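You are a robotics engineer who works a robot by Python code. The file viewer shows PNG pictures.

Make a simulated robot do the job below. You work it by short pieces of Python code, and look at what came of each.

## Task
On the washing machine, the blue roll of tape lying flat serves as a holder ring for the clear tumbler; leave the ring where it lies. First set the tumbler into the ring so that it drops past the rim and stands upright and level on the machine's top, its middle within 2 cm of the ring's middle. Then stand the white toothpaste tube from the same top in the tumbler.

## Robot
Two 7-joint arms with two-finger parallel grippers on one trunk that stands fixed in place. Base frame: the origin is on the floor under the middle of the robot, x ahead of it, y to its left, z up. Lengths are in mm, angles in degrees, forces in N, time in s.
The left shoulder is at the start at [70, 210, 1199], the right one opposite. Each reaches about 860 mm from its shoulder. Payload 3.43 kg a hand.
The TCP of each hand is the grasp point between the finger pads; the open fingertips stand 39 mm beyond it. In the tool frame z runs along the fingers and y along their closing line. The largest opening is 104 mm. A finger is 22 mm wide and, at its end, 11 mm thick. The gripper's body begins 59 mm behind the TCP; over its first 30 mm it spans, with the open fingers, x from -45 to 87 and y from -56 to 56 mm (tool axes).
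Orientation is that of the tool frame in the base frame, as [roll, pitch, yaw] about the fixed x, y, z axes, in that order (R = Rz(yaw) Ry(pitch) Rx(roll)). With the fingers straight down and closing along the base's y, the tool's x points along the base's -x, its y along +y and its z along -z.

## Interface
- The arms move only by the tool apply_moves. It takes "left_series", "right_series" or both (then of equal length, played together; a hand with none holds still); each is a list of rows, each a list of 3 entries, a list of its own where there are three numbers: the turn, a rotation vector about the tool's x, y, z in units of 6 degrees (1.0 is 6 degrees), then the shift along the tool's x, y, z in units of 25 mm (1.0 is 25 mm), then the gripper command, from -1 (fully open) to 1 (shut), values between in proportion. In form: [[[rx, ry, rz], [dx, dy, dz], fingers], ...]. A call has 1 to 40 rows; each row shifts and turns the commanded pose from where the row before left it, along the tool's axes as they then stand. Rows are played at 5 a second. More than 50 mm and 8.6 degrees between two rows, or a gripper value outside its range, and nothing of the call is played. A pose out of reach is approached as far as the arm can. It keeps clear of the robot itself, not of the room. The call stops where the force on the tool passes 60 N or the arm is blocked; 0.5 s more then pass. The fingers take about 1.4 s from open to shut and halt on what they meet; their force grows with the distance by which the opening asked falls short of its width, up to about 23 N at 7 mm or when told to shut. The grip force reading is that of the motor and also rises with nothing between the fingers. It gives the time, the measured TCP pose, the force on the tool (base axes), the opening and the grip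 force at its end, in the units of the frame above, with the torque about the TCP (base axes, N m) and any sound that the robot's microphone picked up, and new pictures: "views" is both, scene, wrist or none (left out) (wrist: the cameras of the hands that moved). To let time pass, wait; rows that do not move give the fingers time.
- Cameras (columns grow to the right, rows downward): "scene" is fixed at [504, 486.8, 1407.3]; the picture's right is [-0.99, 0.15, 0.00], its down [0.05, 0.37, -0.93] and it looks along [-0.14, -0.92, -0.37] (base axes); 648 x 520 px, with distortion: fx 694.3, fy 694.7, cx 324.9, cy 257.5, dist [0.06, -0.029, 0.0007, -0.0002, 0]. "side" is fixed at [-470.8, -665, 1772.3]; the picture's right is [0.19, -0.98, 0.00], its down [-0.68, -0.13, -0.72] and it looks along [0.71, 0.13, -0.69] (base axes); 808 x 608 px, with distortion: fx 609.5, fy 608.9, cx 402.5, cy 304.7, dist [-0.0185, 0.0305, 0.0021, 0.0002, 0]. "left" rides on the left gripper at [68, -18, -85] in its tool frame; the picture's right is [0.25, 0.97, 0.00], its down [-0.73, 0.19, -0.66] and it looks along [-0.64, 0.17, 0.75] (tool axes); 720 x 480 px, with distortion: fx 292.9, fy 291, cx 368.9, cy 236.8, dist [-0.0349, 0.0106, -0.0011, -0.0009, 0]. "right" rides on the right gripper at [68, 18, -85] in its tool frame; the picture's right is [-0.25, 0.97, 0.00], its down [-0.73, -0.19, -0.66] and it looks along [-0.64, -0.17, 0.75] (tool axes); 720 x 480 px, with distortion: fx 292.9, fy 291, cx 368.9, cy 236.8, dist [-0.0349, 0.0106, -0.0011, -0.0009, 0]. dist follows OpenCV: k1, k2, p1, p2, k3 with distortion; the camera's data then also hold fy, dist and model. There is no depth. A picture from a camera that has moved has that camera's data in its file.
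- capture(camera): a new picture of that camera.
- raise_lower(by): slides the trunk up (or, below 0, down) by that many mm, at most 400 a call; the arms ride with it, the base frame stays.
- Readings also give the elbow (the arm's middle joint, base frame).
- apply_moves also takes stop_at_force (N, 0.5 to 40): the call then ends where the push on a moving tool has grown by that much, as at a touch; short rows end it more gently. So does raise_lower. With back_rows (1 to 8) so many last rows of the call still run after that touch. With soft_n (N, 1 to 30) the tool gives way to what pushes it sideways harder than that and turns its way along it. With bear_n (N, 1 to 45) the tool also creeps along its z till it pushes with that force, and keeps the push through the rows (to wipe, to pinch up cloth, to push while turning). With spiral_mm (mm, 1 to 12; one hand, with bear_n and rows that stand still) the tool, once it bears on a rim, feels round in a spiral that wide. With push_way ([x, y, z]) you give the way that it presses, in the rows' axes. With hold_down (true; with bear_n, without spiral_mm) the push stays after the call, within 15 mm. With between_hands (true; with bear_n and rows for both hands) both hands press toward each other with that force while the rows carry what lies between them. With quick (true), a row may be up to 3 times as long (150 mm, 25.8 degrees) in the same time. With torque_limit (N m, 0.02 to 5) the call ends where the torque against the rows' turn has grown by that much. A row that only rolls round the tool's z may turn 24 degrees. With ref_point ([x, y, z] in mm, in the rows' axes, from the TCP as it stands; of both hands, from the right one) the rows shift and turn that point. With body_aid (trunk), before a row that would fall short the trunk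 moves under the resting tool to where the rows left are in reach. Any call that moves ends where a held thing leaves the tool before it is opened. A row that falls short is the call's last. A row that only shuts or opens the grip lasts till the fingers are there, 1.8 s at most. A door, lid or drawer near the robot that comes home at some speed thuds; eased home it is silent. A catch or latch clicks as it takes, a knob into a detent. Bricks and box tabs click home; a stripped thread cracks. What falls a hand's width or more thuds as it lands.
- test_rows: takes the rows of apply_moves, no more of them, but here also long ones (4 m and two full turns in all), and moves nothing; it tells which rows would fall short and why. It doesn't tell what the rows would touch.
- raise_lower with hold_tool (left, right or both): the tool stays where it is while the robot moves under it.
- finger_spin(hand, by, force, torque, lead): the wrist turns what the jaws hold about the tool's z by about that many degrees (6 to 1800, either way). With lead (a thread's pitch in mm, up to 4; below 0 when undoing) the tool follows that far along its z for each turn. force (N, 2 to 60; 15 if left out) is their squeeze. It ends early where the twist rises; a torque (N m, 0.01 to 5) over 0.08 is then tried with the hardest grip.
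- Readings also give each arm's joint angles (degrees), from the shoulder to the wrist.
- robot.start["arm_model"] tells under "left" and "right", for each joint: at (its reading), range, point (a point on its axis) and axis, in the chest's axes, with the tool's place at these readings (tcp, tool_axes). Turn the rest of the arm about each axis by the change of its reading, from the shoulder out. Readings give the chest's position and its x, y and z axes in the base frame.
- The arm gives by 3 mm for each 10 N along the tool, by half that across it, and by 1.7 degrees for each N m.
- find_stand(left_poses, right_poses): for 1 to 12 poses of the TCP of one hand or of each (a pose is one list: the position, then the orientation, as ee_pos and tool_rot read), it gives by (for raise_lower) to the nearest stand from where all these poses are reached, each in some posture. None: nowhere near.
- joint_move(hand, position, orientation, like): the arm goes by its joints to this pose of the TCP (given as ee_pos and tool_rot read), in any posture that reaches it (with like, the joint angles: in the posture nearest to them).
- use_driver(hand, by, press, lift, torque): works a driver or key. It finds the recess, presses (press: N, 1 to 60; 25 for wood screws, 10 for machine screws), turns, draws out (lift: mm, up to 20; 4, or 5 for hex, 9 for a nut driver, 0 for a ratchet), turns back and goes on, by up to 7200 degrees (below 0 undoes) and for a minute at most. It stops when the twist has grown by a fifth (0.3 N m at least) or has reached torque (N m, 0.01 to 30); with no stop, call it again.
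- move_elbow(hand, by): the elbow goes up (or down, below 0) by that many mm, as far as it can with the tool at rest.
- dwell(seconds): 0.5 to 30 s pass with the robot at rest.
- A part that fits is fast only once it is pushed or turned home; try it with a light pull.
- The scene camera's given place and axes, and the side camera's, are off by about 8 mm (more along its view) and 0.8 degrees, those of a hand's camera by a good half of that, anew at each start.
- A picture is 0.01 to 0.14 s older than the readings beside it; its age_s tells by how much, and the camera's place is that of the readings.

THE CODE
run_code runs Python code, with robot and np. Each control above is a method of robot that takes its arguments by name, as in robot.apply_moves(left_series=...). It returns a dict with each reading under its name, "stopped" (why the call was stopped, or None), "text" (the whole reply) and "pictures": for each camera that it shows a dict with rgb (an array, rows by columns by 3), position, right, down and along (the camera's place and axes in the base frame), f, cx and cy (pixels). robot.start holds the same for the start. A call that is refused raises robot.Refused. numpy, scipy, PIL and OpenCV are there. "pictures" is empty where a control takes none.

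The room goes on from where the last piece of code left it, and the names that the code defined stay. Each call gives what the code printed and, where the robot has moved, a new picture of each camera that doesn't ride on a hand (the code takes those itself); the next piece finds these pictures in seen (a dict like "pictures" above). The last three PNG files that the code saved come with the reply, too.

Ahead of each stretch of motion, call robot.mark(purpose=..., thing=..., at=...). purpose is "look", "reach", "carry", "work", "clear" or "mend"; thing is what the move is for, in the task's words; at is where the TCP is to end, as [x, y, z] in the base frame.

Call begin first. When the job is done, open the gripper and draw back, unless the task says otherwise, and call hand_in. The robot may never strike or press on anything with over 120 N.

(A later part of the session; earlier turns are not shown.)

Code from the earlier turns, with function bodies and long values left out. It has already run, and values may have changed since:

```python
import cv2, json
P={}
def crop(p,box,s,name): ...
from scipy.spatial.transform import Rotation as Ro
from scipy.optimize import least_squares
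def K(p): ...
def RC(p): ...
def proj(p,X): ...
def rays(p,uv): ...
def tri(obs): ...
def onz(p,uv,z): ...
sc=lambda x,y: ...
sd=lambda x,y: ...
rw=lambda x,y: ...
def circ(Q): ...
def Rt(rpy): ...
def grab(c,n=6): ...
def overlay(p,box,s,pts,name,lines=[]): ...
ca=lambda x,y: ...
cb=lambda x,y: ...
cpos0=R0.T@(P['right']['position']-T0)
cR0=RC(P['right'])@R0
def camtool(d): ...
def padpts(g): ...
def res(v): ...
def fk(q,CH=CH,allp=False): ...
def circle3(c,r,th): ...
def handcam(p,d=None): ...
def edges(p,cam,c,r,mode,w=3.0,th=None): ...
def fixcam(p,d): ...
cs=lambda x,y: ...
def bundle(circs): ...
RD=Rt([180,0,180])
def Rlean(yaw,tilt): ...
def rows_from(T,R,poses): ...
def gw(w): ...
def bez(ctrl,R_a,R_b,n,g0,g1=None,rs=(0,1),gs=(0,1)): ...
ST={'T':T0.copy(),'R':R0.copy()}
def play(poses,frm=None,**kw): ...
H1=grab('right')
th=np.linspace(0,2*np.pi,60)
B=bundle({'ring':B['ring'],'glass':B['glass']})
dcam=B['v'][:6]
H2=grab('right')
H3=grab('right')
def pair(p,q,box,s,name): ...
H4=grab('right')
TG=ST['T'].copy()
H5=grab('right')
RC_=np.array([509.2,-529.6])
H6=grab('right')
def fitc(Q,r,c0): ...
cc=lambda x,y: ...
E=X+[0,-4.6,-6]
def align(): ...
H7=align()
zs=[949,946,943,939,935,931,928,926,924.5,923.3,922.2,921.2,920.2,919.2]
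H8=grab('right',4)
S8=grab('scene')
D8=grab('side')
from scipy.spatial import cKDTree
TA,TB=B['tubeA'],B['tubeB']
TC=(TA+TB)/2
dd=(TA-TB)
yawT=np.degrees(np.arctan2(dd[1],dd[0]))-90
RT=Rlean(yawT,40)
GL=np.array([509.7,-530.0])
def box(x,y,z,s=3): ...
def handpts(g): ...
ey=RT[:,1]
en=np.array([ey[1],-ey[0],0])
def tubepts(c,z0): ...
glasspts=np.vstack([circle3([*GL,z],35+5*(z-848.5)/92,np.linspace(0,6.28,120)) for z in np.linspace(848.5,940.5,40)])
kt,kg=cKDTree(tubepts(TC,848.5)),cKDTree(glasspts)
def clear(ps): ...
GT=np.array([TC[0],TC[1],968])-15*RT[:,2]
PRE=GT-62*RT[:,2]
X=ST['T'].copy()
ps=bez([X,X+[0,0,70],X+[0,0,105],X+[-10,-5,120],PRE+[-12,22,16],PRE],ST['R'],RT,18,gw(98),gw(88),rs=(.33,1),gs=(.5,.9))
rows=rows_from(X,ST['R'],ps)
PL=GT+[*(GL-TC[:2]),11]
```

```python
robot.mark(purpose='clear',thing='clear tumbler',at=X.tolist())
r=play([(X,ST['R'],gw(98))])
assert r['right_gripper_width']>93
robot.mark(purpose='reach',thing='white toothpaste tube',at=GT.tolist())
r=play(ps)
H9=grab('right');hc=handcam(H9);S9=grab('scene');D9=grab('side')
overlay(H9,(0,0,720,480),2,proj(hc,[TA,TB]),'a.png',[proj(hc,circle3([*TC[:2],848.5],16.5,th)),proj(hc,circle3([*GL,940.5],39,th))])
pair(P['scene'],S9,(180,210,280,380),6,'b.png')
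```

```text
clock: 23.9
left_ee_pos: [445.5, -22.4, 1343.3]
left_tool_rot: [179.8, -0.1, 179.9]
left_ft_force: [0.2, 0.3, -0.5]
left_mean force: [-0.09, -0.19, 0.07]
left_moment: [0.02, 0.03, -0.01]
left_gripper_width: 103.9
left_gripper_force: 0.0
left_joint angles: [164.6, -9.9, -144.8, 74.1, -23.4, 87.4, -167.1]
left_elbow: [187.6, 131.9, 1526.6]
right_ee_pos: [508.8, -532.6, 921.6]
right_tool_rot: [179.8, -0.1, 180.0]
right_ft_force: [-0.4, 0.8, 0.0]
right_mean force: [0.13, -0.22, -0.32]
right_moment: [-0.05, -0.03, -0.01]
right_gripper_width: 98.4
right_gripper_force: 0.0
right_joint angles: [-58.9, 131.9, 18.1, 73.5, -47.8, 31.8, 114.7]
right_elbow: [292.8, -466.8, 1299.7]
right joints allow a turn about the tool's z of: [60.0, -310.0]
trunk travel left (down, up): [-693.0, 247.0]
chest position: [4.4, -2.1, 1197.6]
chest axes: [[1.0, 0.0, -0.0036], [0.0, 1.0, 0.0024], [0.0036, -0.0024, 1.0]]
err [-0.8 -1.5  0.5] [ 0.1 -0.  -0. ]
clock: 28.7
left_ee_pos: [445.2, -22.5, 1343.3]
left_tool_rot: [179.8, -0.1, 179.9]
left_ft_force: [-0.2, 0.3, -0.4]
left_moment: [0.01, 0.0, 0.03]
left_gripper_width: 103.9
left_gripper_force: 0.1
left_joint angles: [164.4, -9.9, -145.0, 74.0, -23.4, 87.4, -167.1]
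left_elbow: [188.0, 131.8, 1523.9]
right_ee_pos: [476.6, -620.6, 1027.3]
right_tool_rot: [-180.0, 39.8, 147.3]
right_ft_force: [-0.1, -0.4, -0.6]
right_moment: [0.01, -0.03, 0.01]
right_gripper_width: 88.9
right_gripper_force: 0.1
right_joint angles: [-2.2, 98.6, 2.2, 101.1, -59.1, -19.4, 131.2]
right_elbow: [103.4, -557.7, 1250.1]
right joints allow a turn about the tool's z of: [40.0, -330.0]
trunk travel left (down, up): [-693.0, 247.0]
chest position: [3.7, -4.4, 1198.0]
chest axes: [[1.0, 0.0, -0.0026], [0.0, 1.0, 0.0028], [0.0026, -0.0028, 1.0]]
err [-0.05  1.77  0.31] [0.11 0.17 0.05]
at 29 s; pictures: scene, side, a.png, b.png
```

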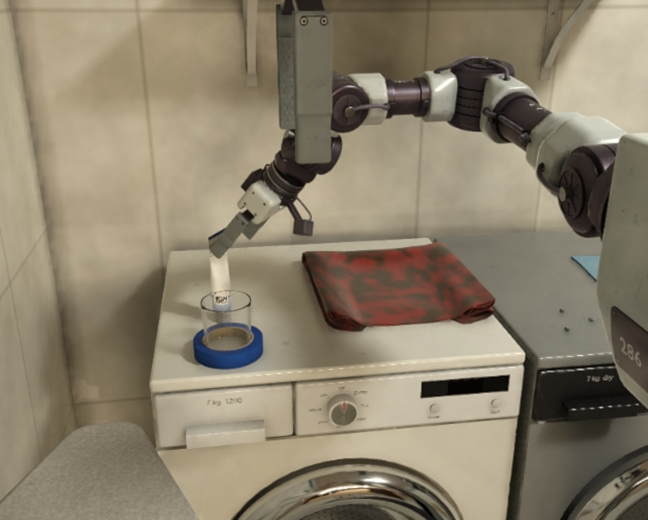

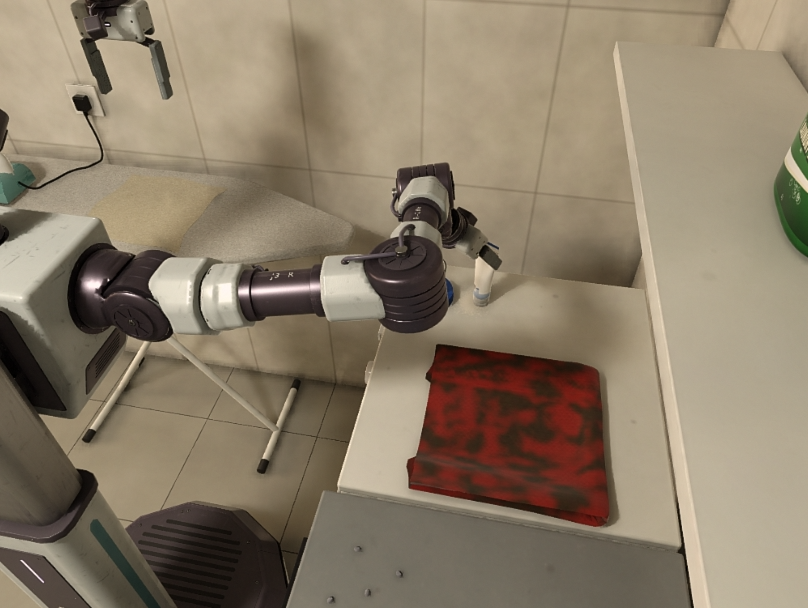

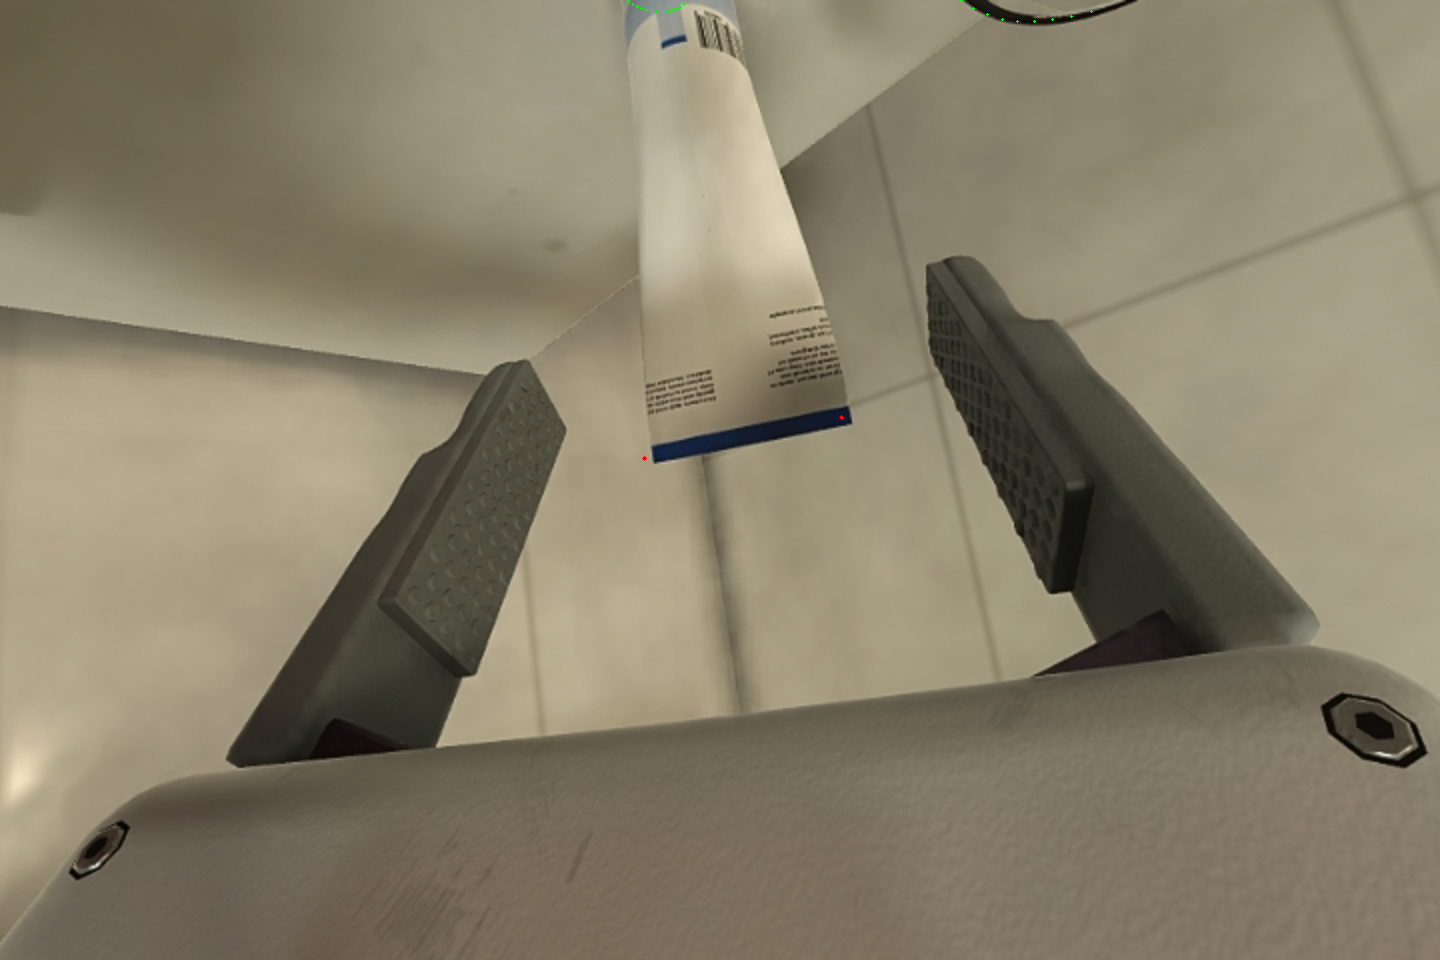

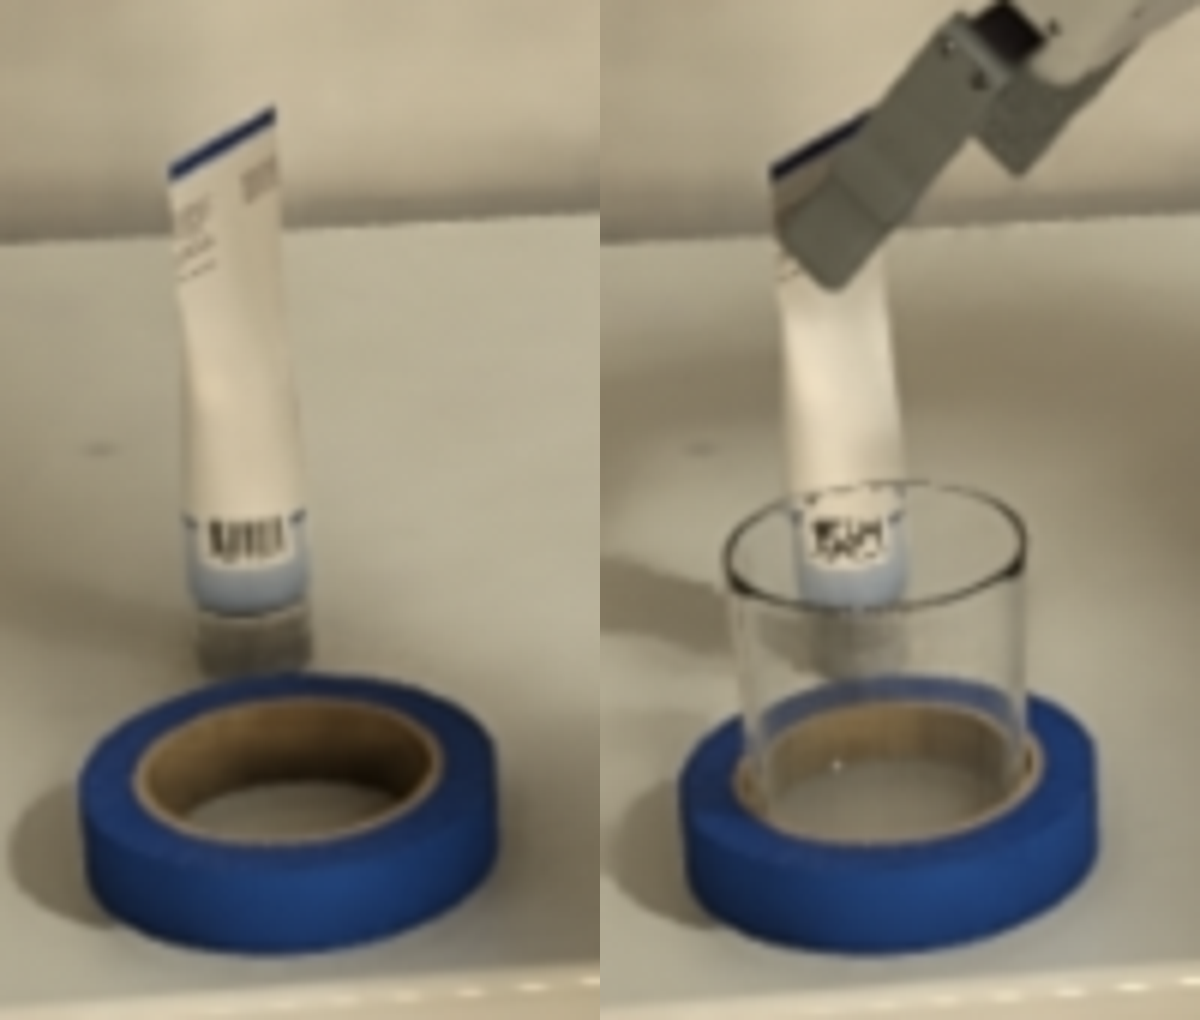

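```python
def onplane(p,uv,P0,n):
    d=rays(p,uv);return p['position']+d*(((P0-p['position'])@n)/(d@n))[:,None]
Q=onplane(hc,(np.array([(852,423),(653,463),(815,275),(641,300),(751,80),(629,85)])+.5)/2-.5,TC,en)
print(Q,(Q-TC)@ey)
off=((Q[:2]-TC)@ey).mean();print(off)
GT2=GT+off*ey
robot.mark(purpose='reach',thing='white toothpaste tube',at=GT2.tolist())
r=play(bez([ST['T'],GT2-30*RT[:,2],GT2],ST['R'],RT,7,gw(88),gw(72),gs=(.3,1)))
H10=grab('right');hc=handcam(H10)
w=r['right_gripper_width']/2
overlay(H10,(0,0,720,480),2,proj(hc,[TA+off*ey,TB+off*ey]),'a.png',[proj(hc,ST['T']+padpts([10.6,10.6,38.7,-30.4,w])@ST['R'].T),proj(hc,[ST['T']+15*ST['R'][:,2]+[0,0,z] for z in range(-100,50,5)])])
```

```text
[[ 534.61 -623.75 1013.4 ]
 [ 504.6  -670.41 1013.38]
 [ 533.71 -625.16  969.68]
 [ 506.36 -667.67  964.35]
 [ 530.04 -630.85  902.13]
 [ 509.6  -662.63  890.8 ]] [ 30.21 -25.28  28.53 -22.02  21.76 -16.02]
2.465698352942864
clock: 30.6
left_ee_pos: [445.3, -22.3, 1343.3]
left_tool_rot: [179.8, -0.1, 179.9]
left_ft_force: [-1.0, -0.2, -0.3]
left_moment: [0.02, 0.02, 0.0]
left_gripper_width: 103.9
left_gripper_force: 0.0
left_joint angles: [164.5, -9.9, -144.9, 74.0, -23.4, 87.4, -167.1]
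left_elbow: [188.0, 131.8, 1523.9]
right_ee_pos: [511.3, -643.0, 978.3]
right_tool_rot: [179.9, 40.3, 147.1]
right_ft_force: [0.4, 0.3, 0.3]
right_moment: [0.02, 0.01, 0.01]
right_gripper_width: 73.0
right_gripper_force: 0.1
right_joint angles: [-31.0, 105.2, 11.9, 91.7, -39.8, -15.3, 131.5]
right_elbow: [146.9, -548.0, 1268.2]
right joints allow a turn about the tool's z of: [40.0, -340.0]
trunk travel left (down, up): [-693.0, 247.0]
chest position: [4.1, -4.4, 1198.0]
chest axes: [[1.0, 0.0, -0.0029], [0.0, 1.0, 0.0027], [0.0029, -0.0027, 1.0]]
err [-0.2  -1.14 -1.19] [-0.1  -0.29 -0.08]
at 31 s; pictures: scene, side, a.png
```

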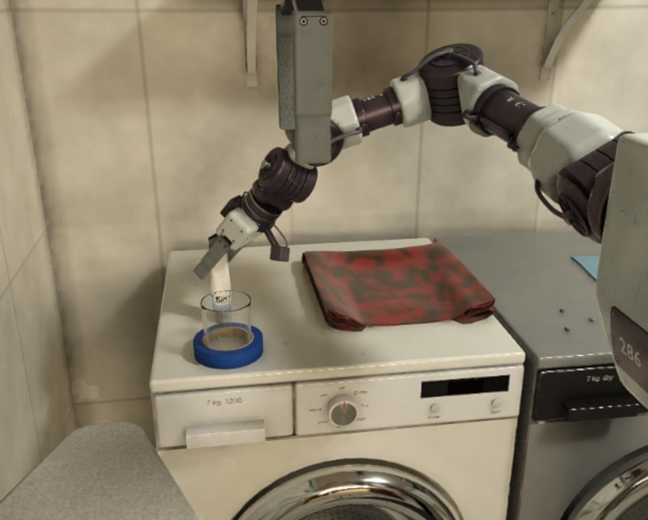

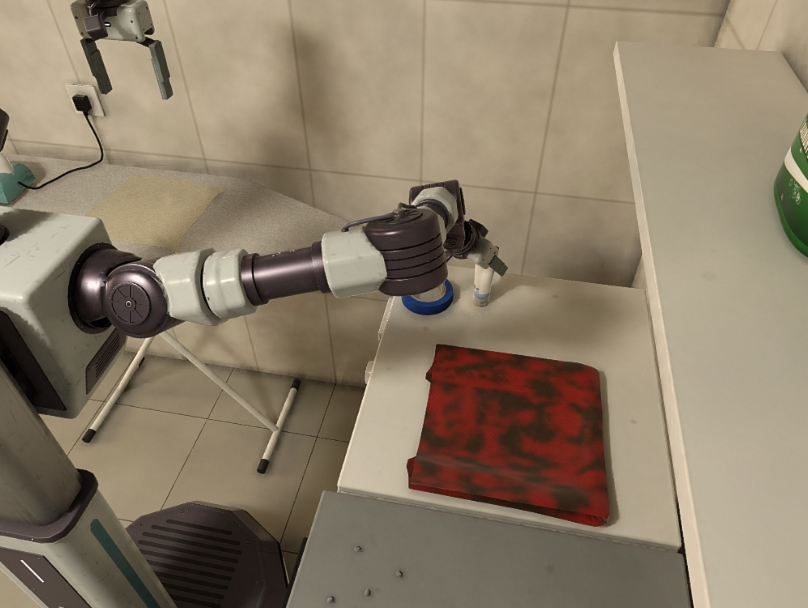

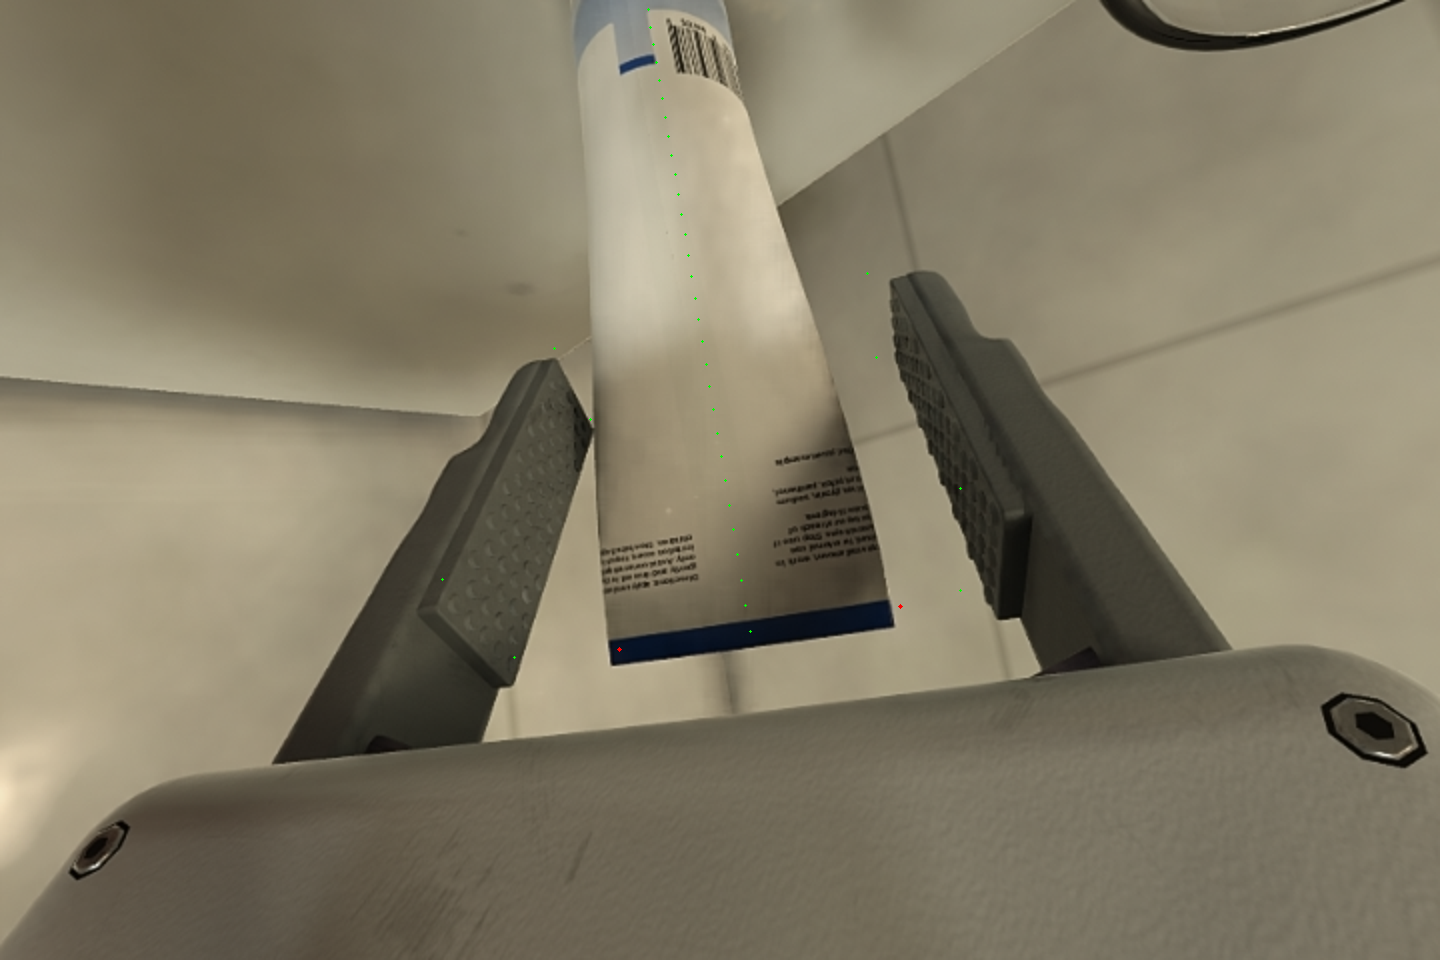

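```python
def toolof(p):
    Rtool=RC(p).T@cR0; return p['position']-Rtool@cpos0,Ro.from_matrix(Rtool).as_euler('xyz',degrees=True)
for H in(H1,H2,H3,H4,H5,H6,H7,H8,H9,H10):print(toolof(H))
ct=camtool(dcam)
print(proj(ct,padpts([10.6,10.6,38.7,-30.4,36.6]))*2+.5)
nt=ST['R'].T@en
for d in(10,15,20):
    Q=onplane(ct,(np.array([(895,627),(611,665),(838,400),(594,430),(747,110),(581,100)])+.5)/2-.5,np.array([0,0,d]),nt);print(d,Q[:,1],Q[0,1]-Q[1,1],Q[:2])
```

```text
(array([ 328.69, -503.9 , 1000.52]), array([179.81,  -0.13, 179.97]))
(array([ 328.98, -503.05,  928.7 ]), array([179.98,  -0.27, 179.96]))
(array([ 435.5 , -516.04,  990.51]), array([179.91,   0.  , 179.98]))
(array([ 337.05, -501.2 ,  921.99]), array([ 179.97,    0.15, -179.91]))
(array([ 336.43, -501.39,  930.82]), array([-179.9 ,   -0.12, -179.99]))
(array([ 508.25, -525.91,  957.86]), array([-179.99,    0.03, -179.95]))
(array([ 508.5 , -529.44,  951.41]), array([ 179.98,   -0.01, -179.93]))
(array([ 509.85, -530.2 ,  921.76]), array([ 179.88,   -0.11, -179.94]))
(array([ 478.  , -618.15, 1025.75]), array([179.96,  39.75, 147.36]))
(array([ 512.12, -640.22,  978.49]), array([179.99,  40.25, 147.26]))
[[562.73 344.84]
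 [598.91 416.86]
 [455.3  578.55]
 [526.1  656.71]
 [880.34 268.26]
 [889.   353.66]
 [985.55 484.16]
 [981.9  587.87]]
10 [ 24.09 -29.91  22.08 -27.2   15.66 -20.61] 54.00508468070886 [[-28.21  24.09 -23.31]
 [-27.92 -29.91 -22.86]]
15 [ 24.25 -31.35  22.17 -28.56  15.57 -21.78] 55.59797191223812 [[-30.94  24.25 -21.54]
 [-30.65 -31.35 -21.07]]
20 [ 24.41 -32.78  22.27 -29.91  15.48 -22.94] 57.19085914376738 [[-33.67  24.41 -19.76]
 [-33.37 -32.78 -19.28]]
at 31 s; pictures: none, as the robot has not moved
```

```python
uv=(np.array([(556,360),(593,428),(436,612),(514,686),(891,280),(896,368),(1005,516),(999,619)])+.5)/2-.5
s=least_squares(lambda v:(proj(ct,padpts([10.6,10.6,38.7,-30.4,v[3]])+v[:3])-uv).ravel(),[0,0,0,36.5]);print(s.x,np.abs(s.fun).max())
uv=(np.array([(527,361),(566,430),(395,603),(475,675),(926,264),(930,352),(1065,488),(1050,593)])+.5)/2-.5
s=least_squares(lambda v:(proj(ct,padpts([10.6,10.6,38.7,-30.4,v[3]])+v[:3])-uv).ravel(),[0,0,0,36.5]);print(s.x,np.abs(s.fun).max())
```

```text
[-0.57 -0.14 -5.15 37.47] 1.7077784545477073
[-0.55 -0.18 -2.23 45.5 ] 1.1107390741145764
at 31 s; pictures: none, as the robot has not moved
```

```python
X=ST['T'].copy();Rn=ST['R'].copy();E=X-3.0*Rn[:,1]
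robot.mark(purpose='reach',thing='white toothpaste tube',at=E.tolist())
r=play([((X+E)/2,Rn,gw(67)),(E,Rn,gw(61)),(E,Rn,1)])
H11=grab('right');S11=grab('scene');TT=ST['T'].copy()
pair(H10,H11,(200,0,540,380),2,'a.png');pair(S9,S11,(180,210,280,380),6,'b.png')
```

```text
clock: 32.3
left_ee_pos: [445.5, -22.5, 1343.2]
left_tool_rot: [179.8, -0.1, 179.9]
left_ft_force: [0.1, -0.1, 0.2]
left_moment: [-0.01, -0.01, 0.0]
left_gripper_width: 103.9
left_gripper_force: 0.1
left_joint angles: [164.5, -9.9, -144.9, 74.0, -23.4, 87.4, -167.1]
left_elbow: [188.0, 131.8, 1523.9]
right_ee_pos: [509.9, -645.9, 980.0]
right_tool_rot: [-179.7, 40.2, 147.5]
right_ft_force: [0.1, -0.1, 1.0]
right_moment: [0.05, -0.01, -0.01]
right_gripper_width: 52.3
right_gripper_force: 22.8
right_joint angles: [-30.3, 104.9, 11.6, 91.4, -40.2, -15.1, 130.8]
right_elbow: [143.4, -551.3, 1267.5]
right joints allow a turn about the tool's z of: [40.0, -340.0]
trunk travel left (down, up): [-693.0, 247.0]
chest position: [4.1, -4.5, 1198.0]
chest axes: [[1.0, 0.0, -0.0029], [0.0, 1.0, 0.0028], [0.0029, -0.0028, 1.0]]
err [ 0.23 -0.38  1.7 ] [-0.2   0.25  0.14]
at 32 s; pictures: scene, side, a.png, b.png
```

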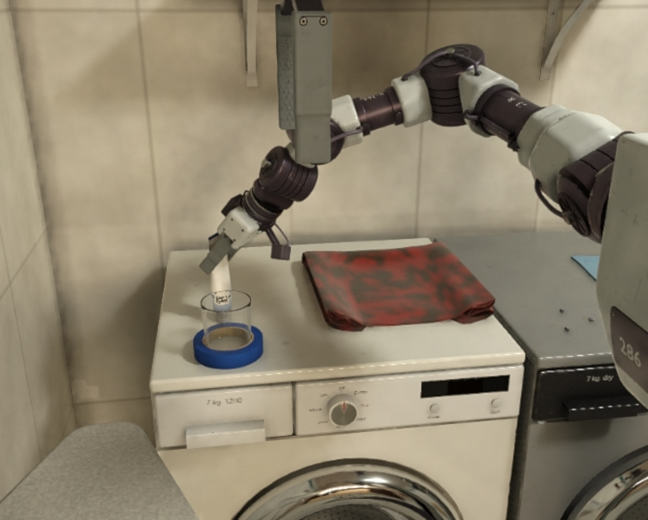

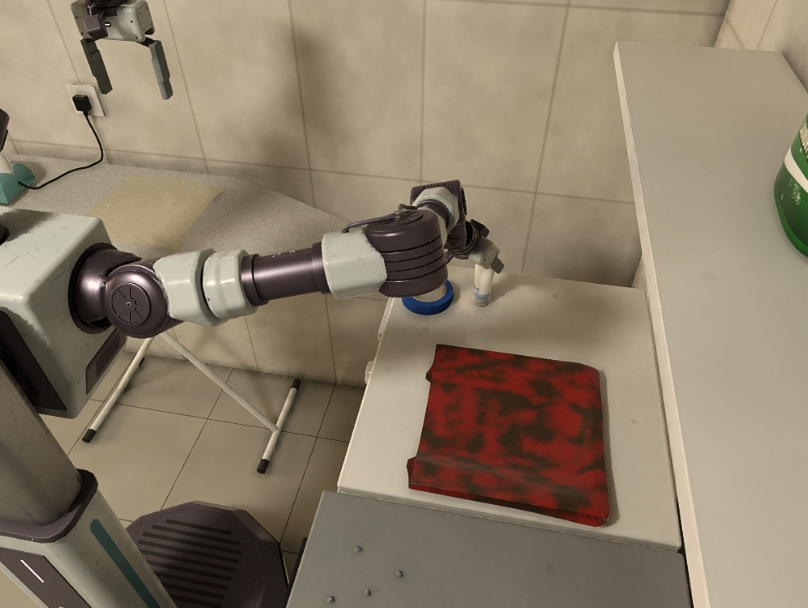

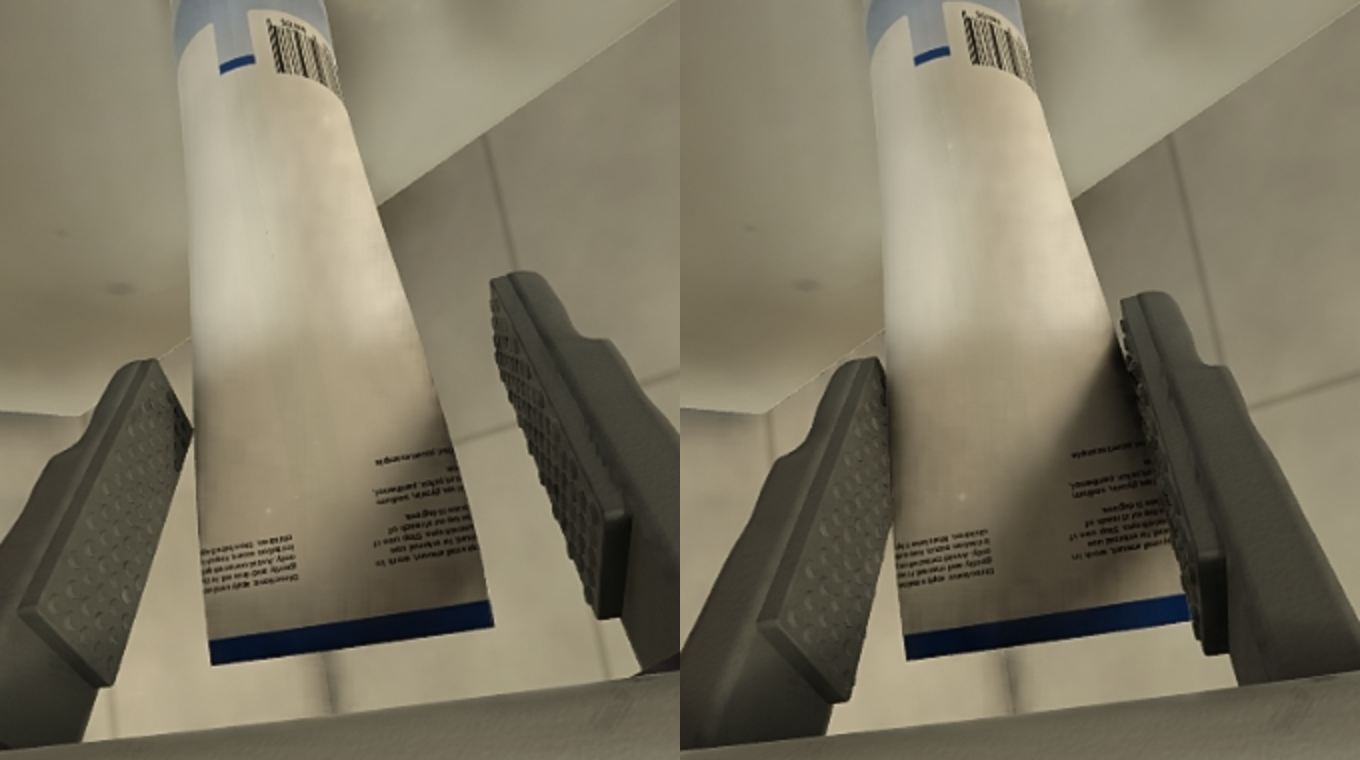

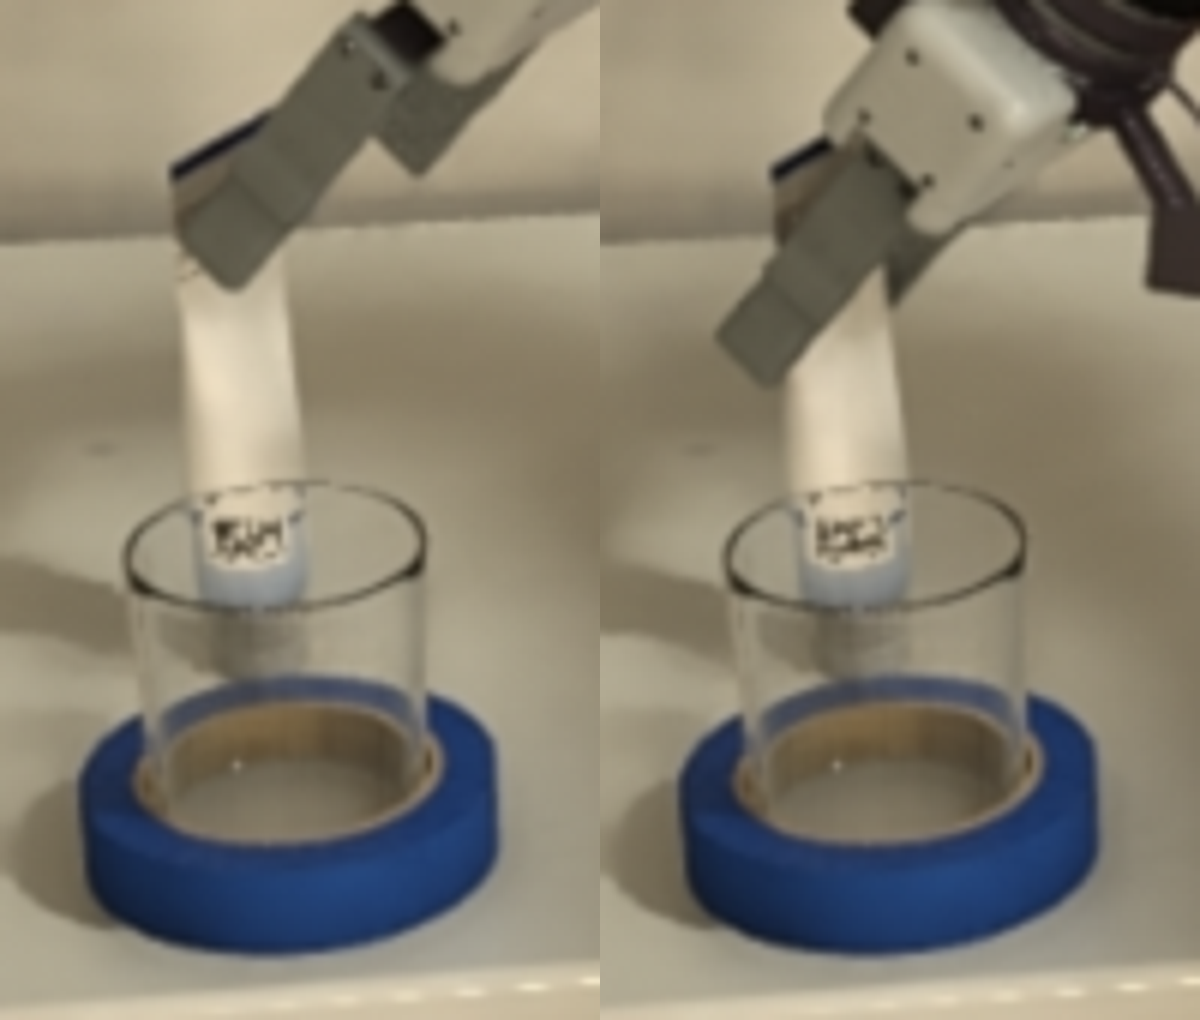

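```python
DXY=np.array([-9.6,117.8,0])
robot.mark(purpose='carry',thing='white toothpaste tube',at=(TT+DXY+[0,0,11]).tolist())
Rn=ST['R'].copy()
r=play([(TT+[0,0,z],Rn,1) for z in(1.5,4,7.5,12)],views='wrist')
im=r['pictures']['right']['rgb']
def shift(a,b):
    t=cv2.cvtColor(a[215:335,315:430],cv2.COLOR_RGB2GRAY);I=cv2.cvtColor(b[175:375,295:450],cv2.COLOR_RGB2GRAY)
    m=cv2.matchTemplate(I,t,cv2.TM_CCOEFF_NORMED);_,v,_,l=cv2.minMaxLoc(m);return v,l[0]-20,l[1]-40
sh=shift(H11['rgb'],im);print(sh)
if r['stopped'] is None and sh[0]>.85 and abs(sh[1])<4 and abs(sh[2])<4:
    X=ST['T'].copy();E=TT+DXY+[0,0,108]
    ps=bez([X,TT+[0,0,95],TT+[0,0,135],TT+DXY*.45+[0,0,135],TT+DXY*.95+[0,0,130],E],ST['R'],Rn,20,1)
    print(np.array([p[0]-TT for p in ps]).round())
    r=play(ps+[ps[-1]]*2)
H12=grab('right');S12=grab('scene');D12=grab('side')
pair(H11,H12,(200,0,540,380),2,'a.png');overlay(S12,(170,160,300,380),5,[],'b.png');overlay(D12,(370,170,510,330),6,[],'c.png')
```

```text
clock: 33.6
left_ee_pos: [445.4, -22.5, 1343.3]
left_tool_rot: [179.8, -0.1, 179.9]
left_ft_force: [0.7, 0.6, 0.1]
left_moment: [-0.03, 0.0, -0.01]
left_gripper_width: 103.9
left_gripper_force: 0.0
left_joint angles: [164.5, -9.9, -144.9, 74.0, -23.4, 87.4, -167.1]
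left_elbow: [184.8, 131.3, 1521.9]
right_ee_pos: [509.2, -645.2, 990.0]
right_tool_rot: [-179.6, 40.1, 147.6]
right_ft_force: [-0.7, 0.3, -0.8]
right_moment: [0.01, 0.01, 0.02]
right_gripper_width: 52.3
right_gripper_force: 22.7
right_joint angles: [-27.8, 104.9, 11.3, 91.6, -42.4, -14.7, 130.7]
right_elbow: [141.8, -551.7, 1270.7]
right joints allow a turn about the tool's z of: [40.0, -340.0]
trunk travel left (down, up): [-693.0, 247.0]
chest position: [4.1, -4.6, 1198.0]
chest axes: [[1.0, 0.0, -0.0029], [0.0, 1.0, 0.0029], [0.0029, -0.0029, 1.0]]
err [-0.7  0.7 -2. ] [-0.01  0.13  0.04]
(0.9991869926452637, 0, 0)
[[ -1.   1.  14.]
 [ -1.   1.  20.]
 [ -1.   1.  28.]
 [ -1.   1.  37.]
 [ -0.   1.  48.]
 [ -0.   2.  60.]
 [ -0.   3.  74.]
 [ -1.   6.  87.]
 [ -1.  11. 101.]
 [ -2.  21. 113.]
 [ -3.  33. 121.]
 [ -4.  47. 126.]
 [ -5.  61. 128.]
 [ -6.  74. 127.]
 [ -7.  86. 126.]
 [ -8.  97. 123.]
 [ -9. 105. 120.]
 [ -9. 112. 116.]
 [ -9. 116. 112.]
 [-10. 118. 108.]]
clock: 38.0
left_ee_pos: [445.4, -22.6, 1343.2]
left_tool_rot: [179.8, -0.1, 179.9]
left_ft_force: [0.0, 0.1, -0.3]
left_mean force: [0.19, 0.38, 0.17]
left_moment: [0.02, 0.0, 0.01]
left_gripper_width: 103.9
left_gripper_force: 0.1
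left_joint angles: [164.5, -9.9, -144.9, 74.0, -23.4, 87.4, -167.1]
left_elbow: [187.2, 130.0, 1526.1]
right_ee_pos: [500.4, -527.7, 1088.9]
right_tool_rot: [-179.6, 40.1, 147.6]
right_ft_force: [0.4, 0.2, -2.0]
right_mean force: [0.06, -0.23, -1.59]
right_moment: [0.02, 0.03, -0.02]
right_gripper_width: 52.3
right_gripper_force: 22.6
right_joint angles: [-18.3, 116.5, 17.2, 112.4, -61.4, -15.4, 156.6]
right_elbow: [150.1, -522.4, 1345.0]
right joints allow a turn about the tool's z of: [10.0, -340.0]
trunk travel left (down, up): [-693.0, 247.0]
chest position: [4.2, -4.2, 1198.0]
chest axes: [[1.0, 0.0, -0.003], [0.0, 1.0, 0.0026], [0.003, -0.0026, 1.0]]
err [0.1 0.4 0.9] [-0.01  0.13  0.04]
at 38 s; pictures: scene, side, a.png, b.png, c.png
```

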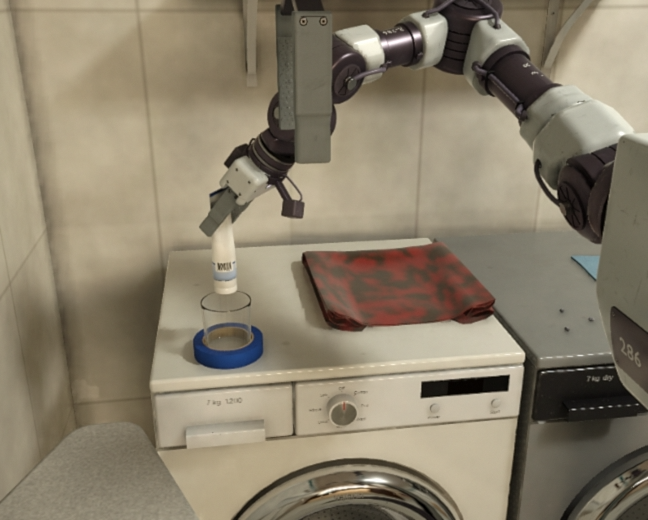

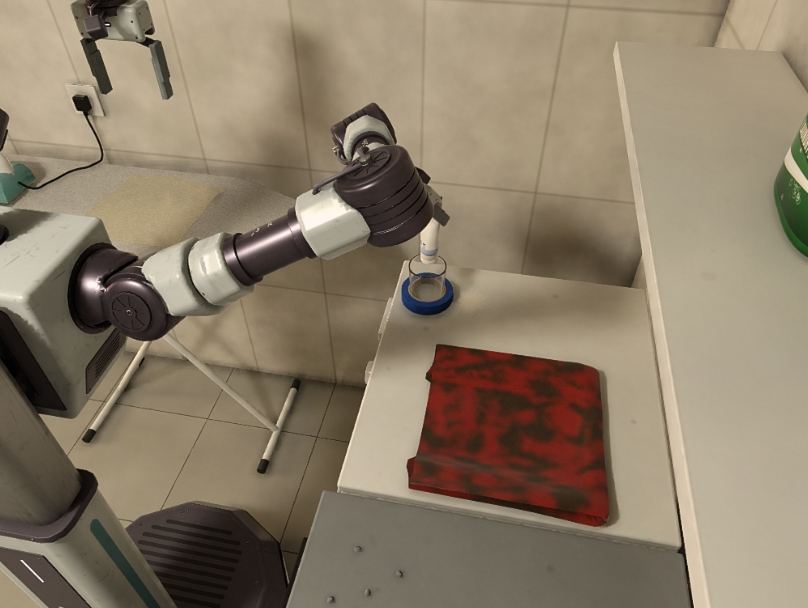

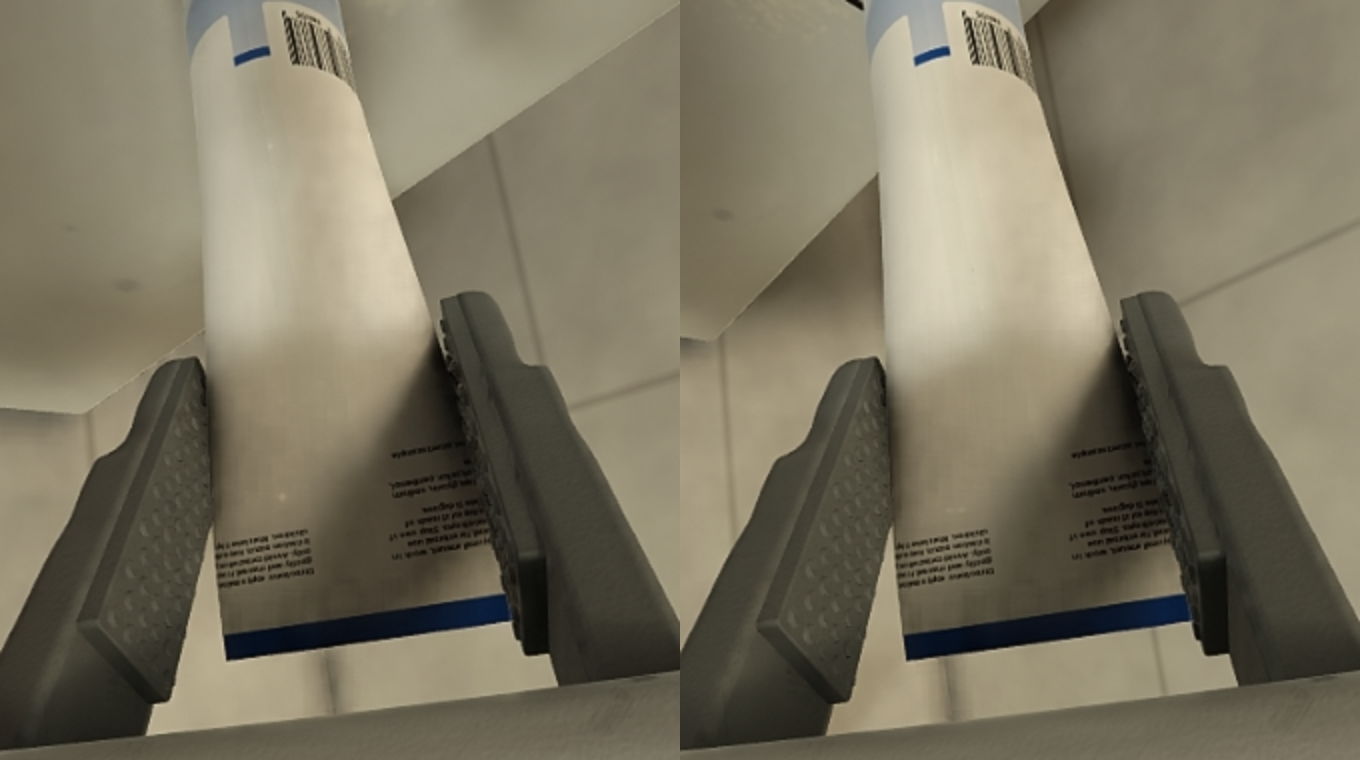

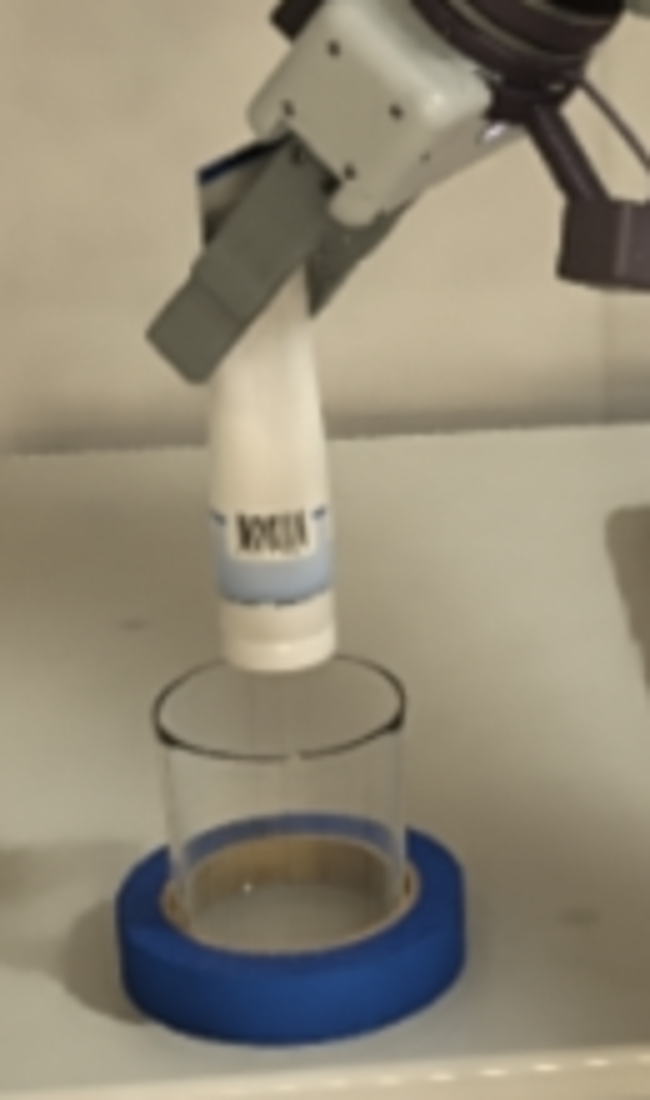

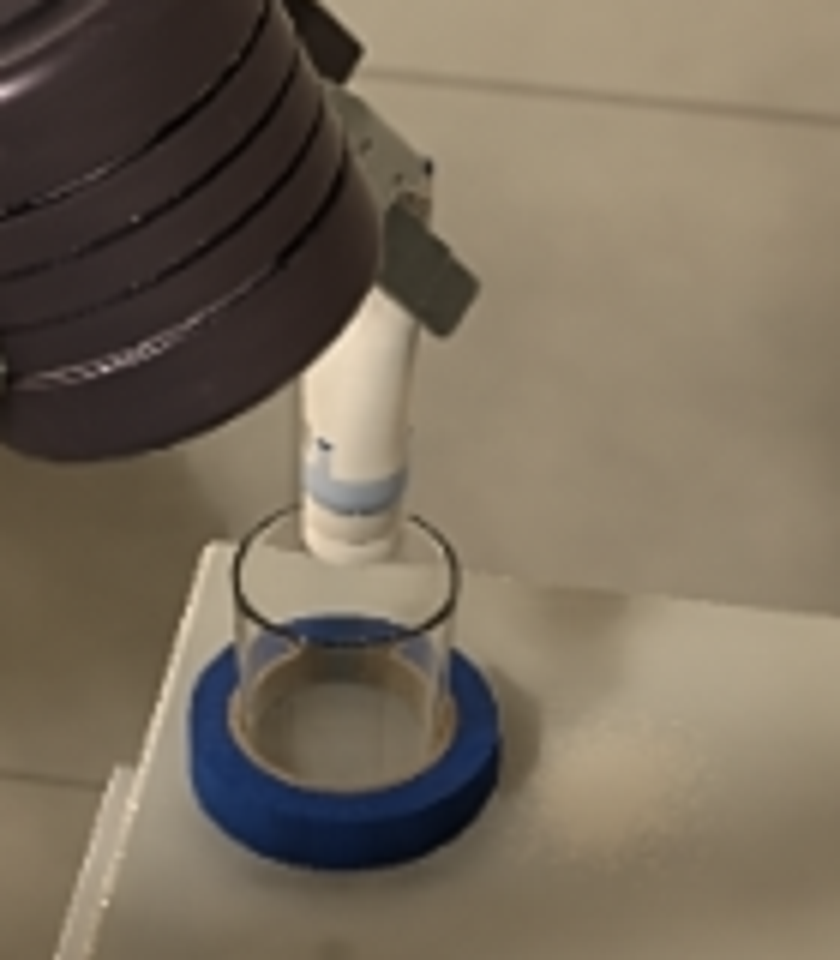

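```python
X=ST['T'].copy();Rn=ST['R'].copy();E=np.array([X[0],X[1]+1,1002.])
r=play(bez([X,E],Rn,Rn,8,1))
if r['stopped'] is None:
    X=ST['T'].copy();Rn=ST['R'].copy()
    r=play([(X-[0,0,z],Rn,1) for z in [2.5,5,7]+list(np.arange(8.3,21,1.3))],stop_at_force=2.2)
H13=grab('right');S13=grab('scene');D13=grab('side');print(shift(H11['rgb'],H13['rgb']))
pair(H12,H13,(200,0,540,380),2,'a.png');overlay(S13,(170,200,300,380),6,[],'b.png')
```

```text
clock: 40.0
left_ee_pos: [445.6, -22.5, 1343.2]
left_tool_rot: [179.8, -0.1, 179.9]
left_ft_force: [0.0, -1.0, -0.1]
left_moment: [0.01, 0.0, 0.02]
left_gripper_width: 103.9
left_gripper_force: 0.0
left_joint angles: [164.5, -9.9, -144.9, 74.0, -23.4, 87.4, -167.1]
left_elbow: [187.2, 130.0, 1526.1]
right_ee_pos: [502.1, -527.6, 1003.1]
right_tool_rot: [-179.7, 40.1, 147.6]
right_ft_force: [-0.3, -0.6, -1.9]
right_moment: [0.02, 0.0, -0.01]
right_gripper_width: 52.3
right_gripper_force: 22.4
right_joint angles: [-30.7, 112.9, 16.0, 113.3, -51.3, -25.9, 155.4]
right_elbow: [167.4, -532.8, 1308.2]
right joints allow a turn about the tool's z of: [20.0, -340.0]
trunk travel left (down, up): [-693.0, 247.0]
chest position: [4.4, -3.8, 1198.0]
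chest axes: [[1.0, 0.0, -0.0032], [0.0, 1.0, 0.0026], [0.0032, -0.0026, 1.0]]
err [ 1.7 -0.9  1.1] [ 0.06 -0.04  0.06]
clock: 42.2
left_ee_pos: [445.5, -22.5, 1343.2]
left_tool_rot: [179.8, -0.1, 179.9]
left_ft_force: [0.4, -0.2, -0.1]
left_moment: [0.02, -0.01, 0.03]
left_gripper_width: 103.9
left_gripper_force: 0.2
left_joint angles: [164.5, -9.9, -144.9, 74.0, -23.4, 87.4, -167.1]
left_elbow: [187.2, 130.0, 1526.1]
right_ee_pos: [499.6, -526.7, 991.3]
right_tool_rot: [-179.9, 40.5, 147.4]
right_ft_force: [0.6, -0.1, -0.5]
right_moment: [0.03, 0.0, -0.04]
right_gripper_width: 52.3
right_gripper_force: 22.7
right_joint angles: [-32.2, 112.1, 15.7, 113.7, -49.7, -27.7, 155.0]
right_elbow: [171.3, -535.6, 1300.3]
right joints allow a turn about the tool's z of: [20.0, -340.0]
trunk travel left (down, up): [-693.0, 247.0]
chest position: [4.3, -3.8, 1198.0]
chest axes: [[1.0, 0.0, -0.0031], [0.0, 1.0, 0.0026], [0.0031, -0.0026, 1.0]]
stopped in row 8 (right hand): the force on the tool changed by as much as was asked; the commanded pose now lies on the row's line, as far along as the tool got
err [-2.5  0.9  8.2] [-0.09 -0.42 -0.07]
(0.986465334892273, 0, 0)
at 42 s; pictures: scene, side, a.png, b.png
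```

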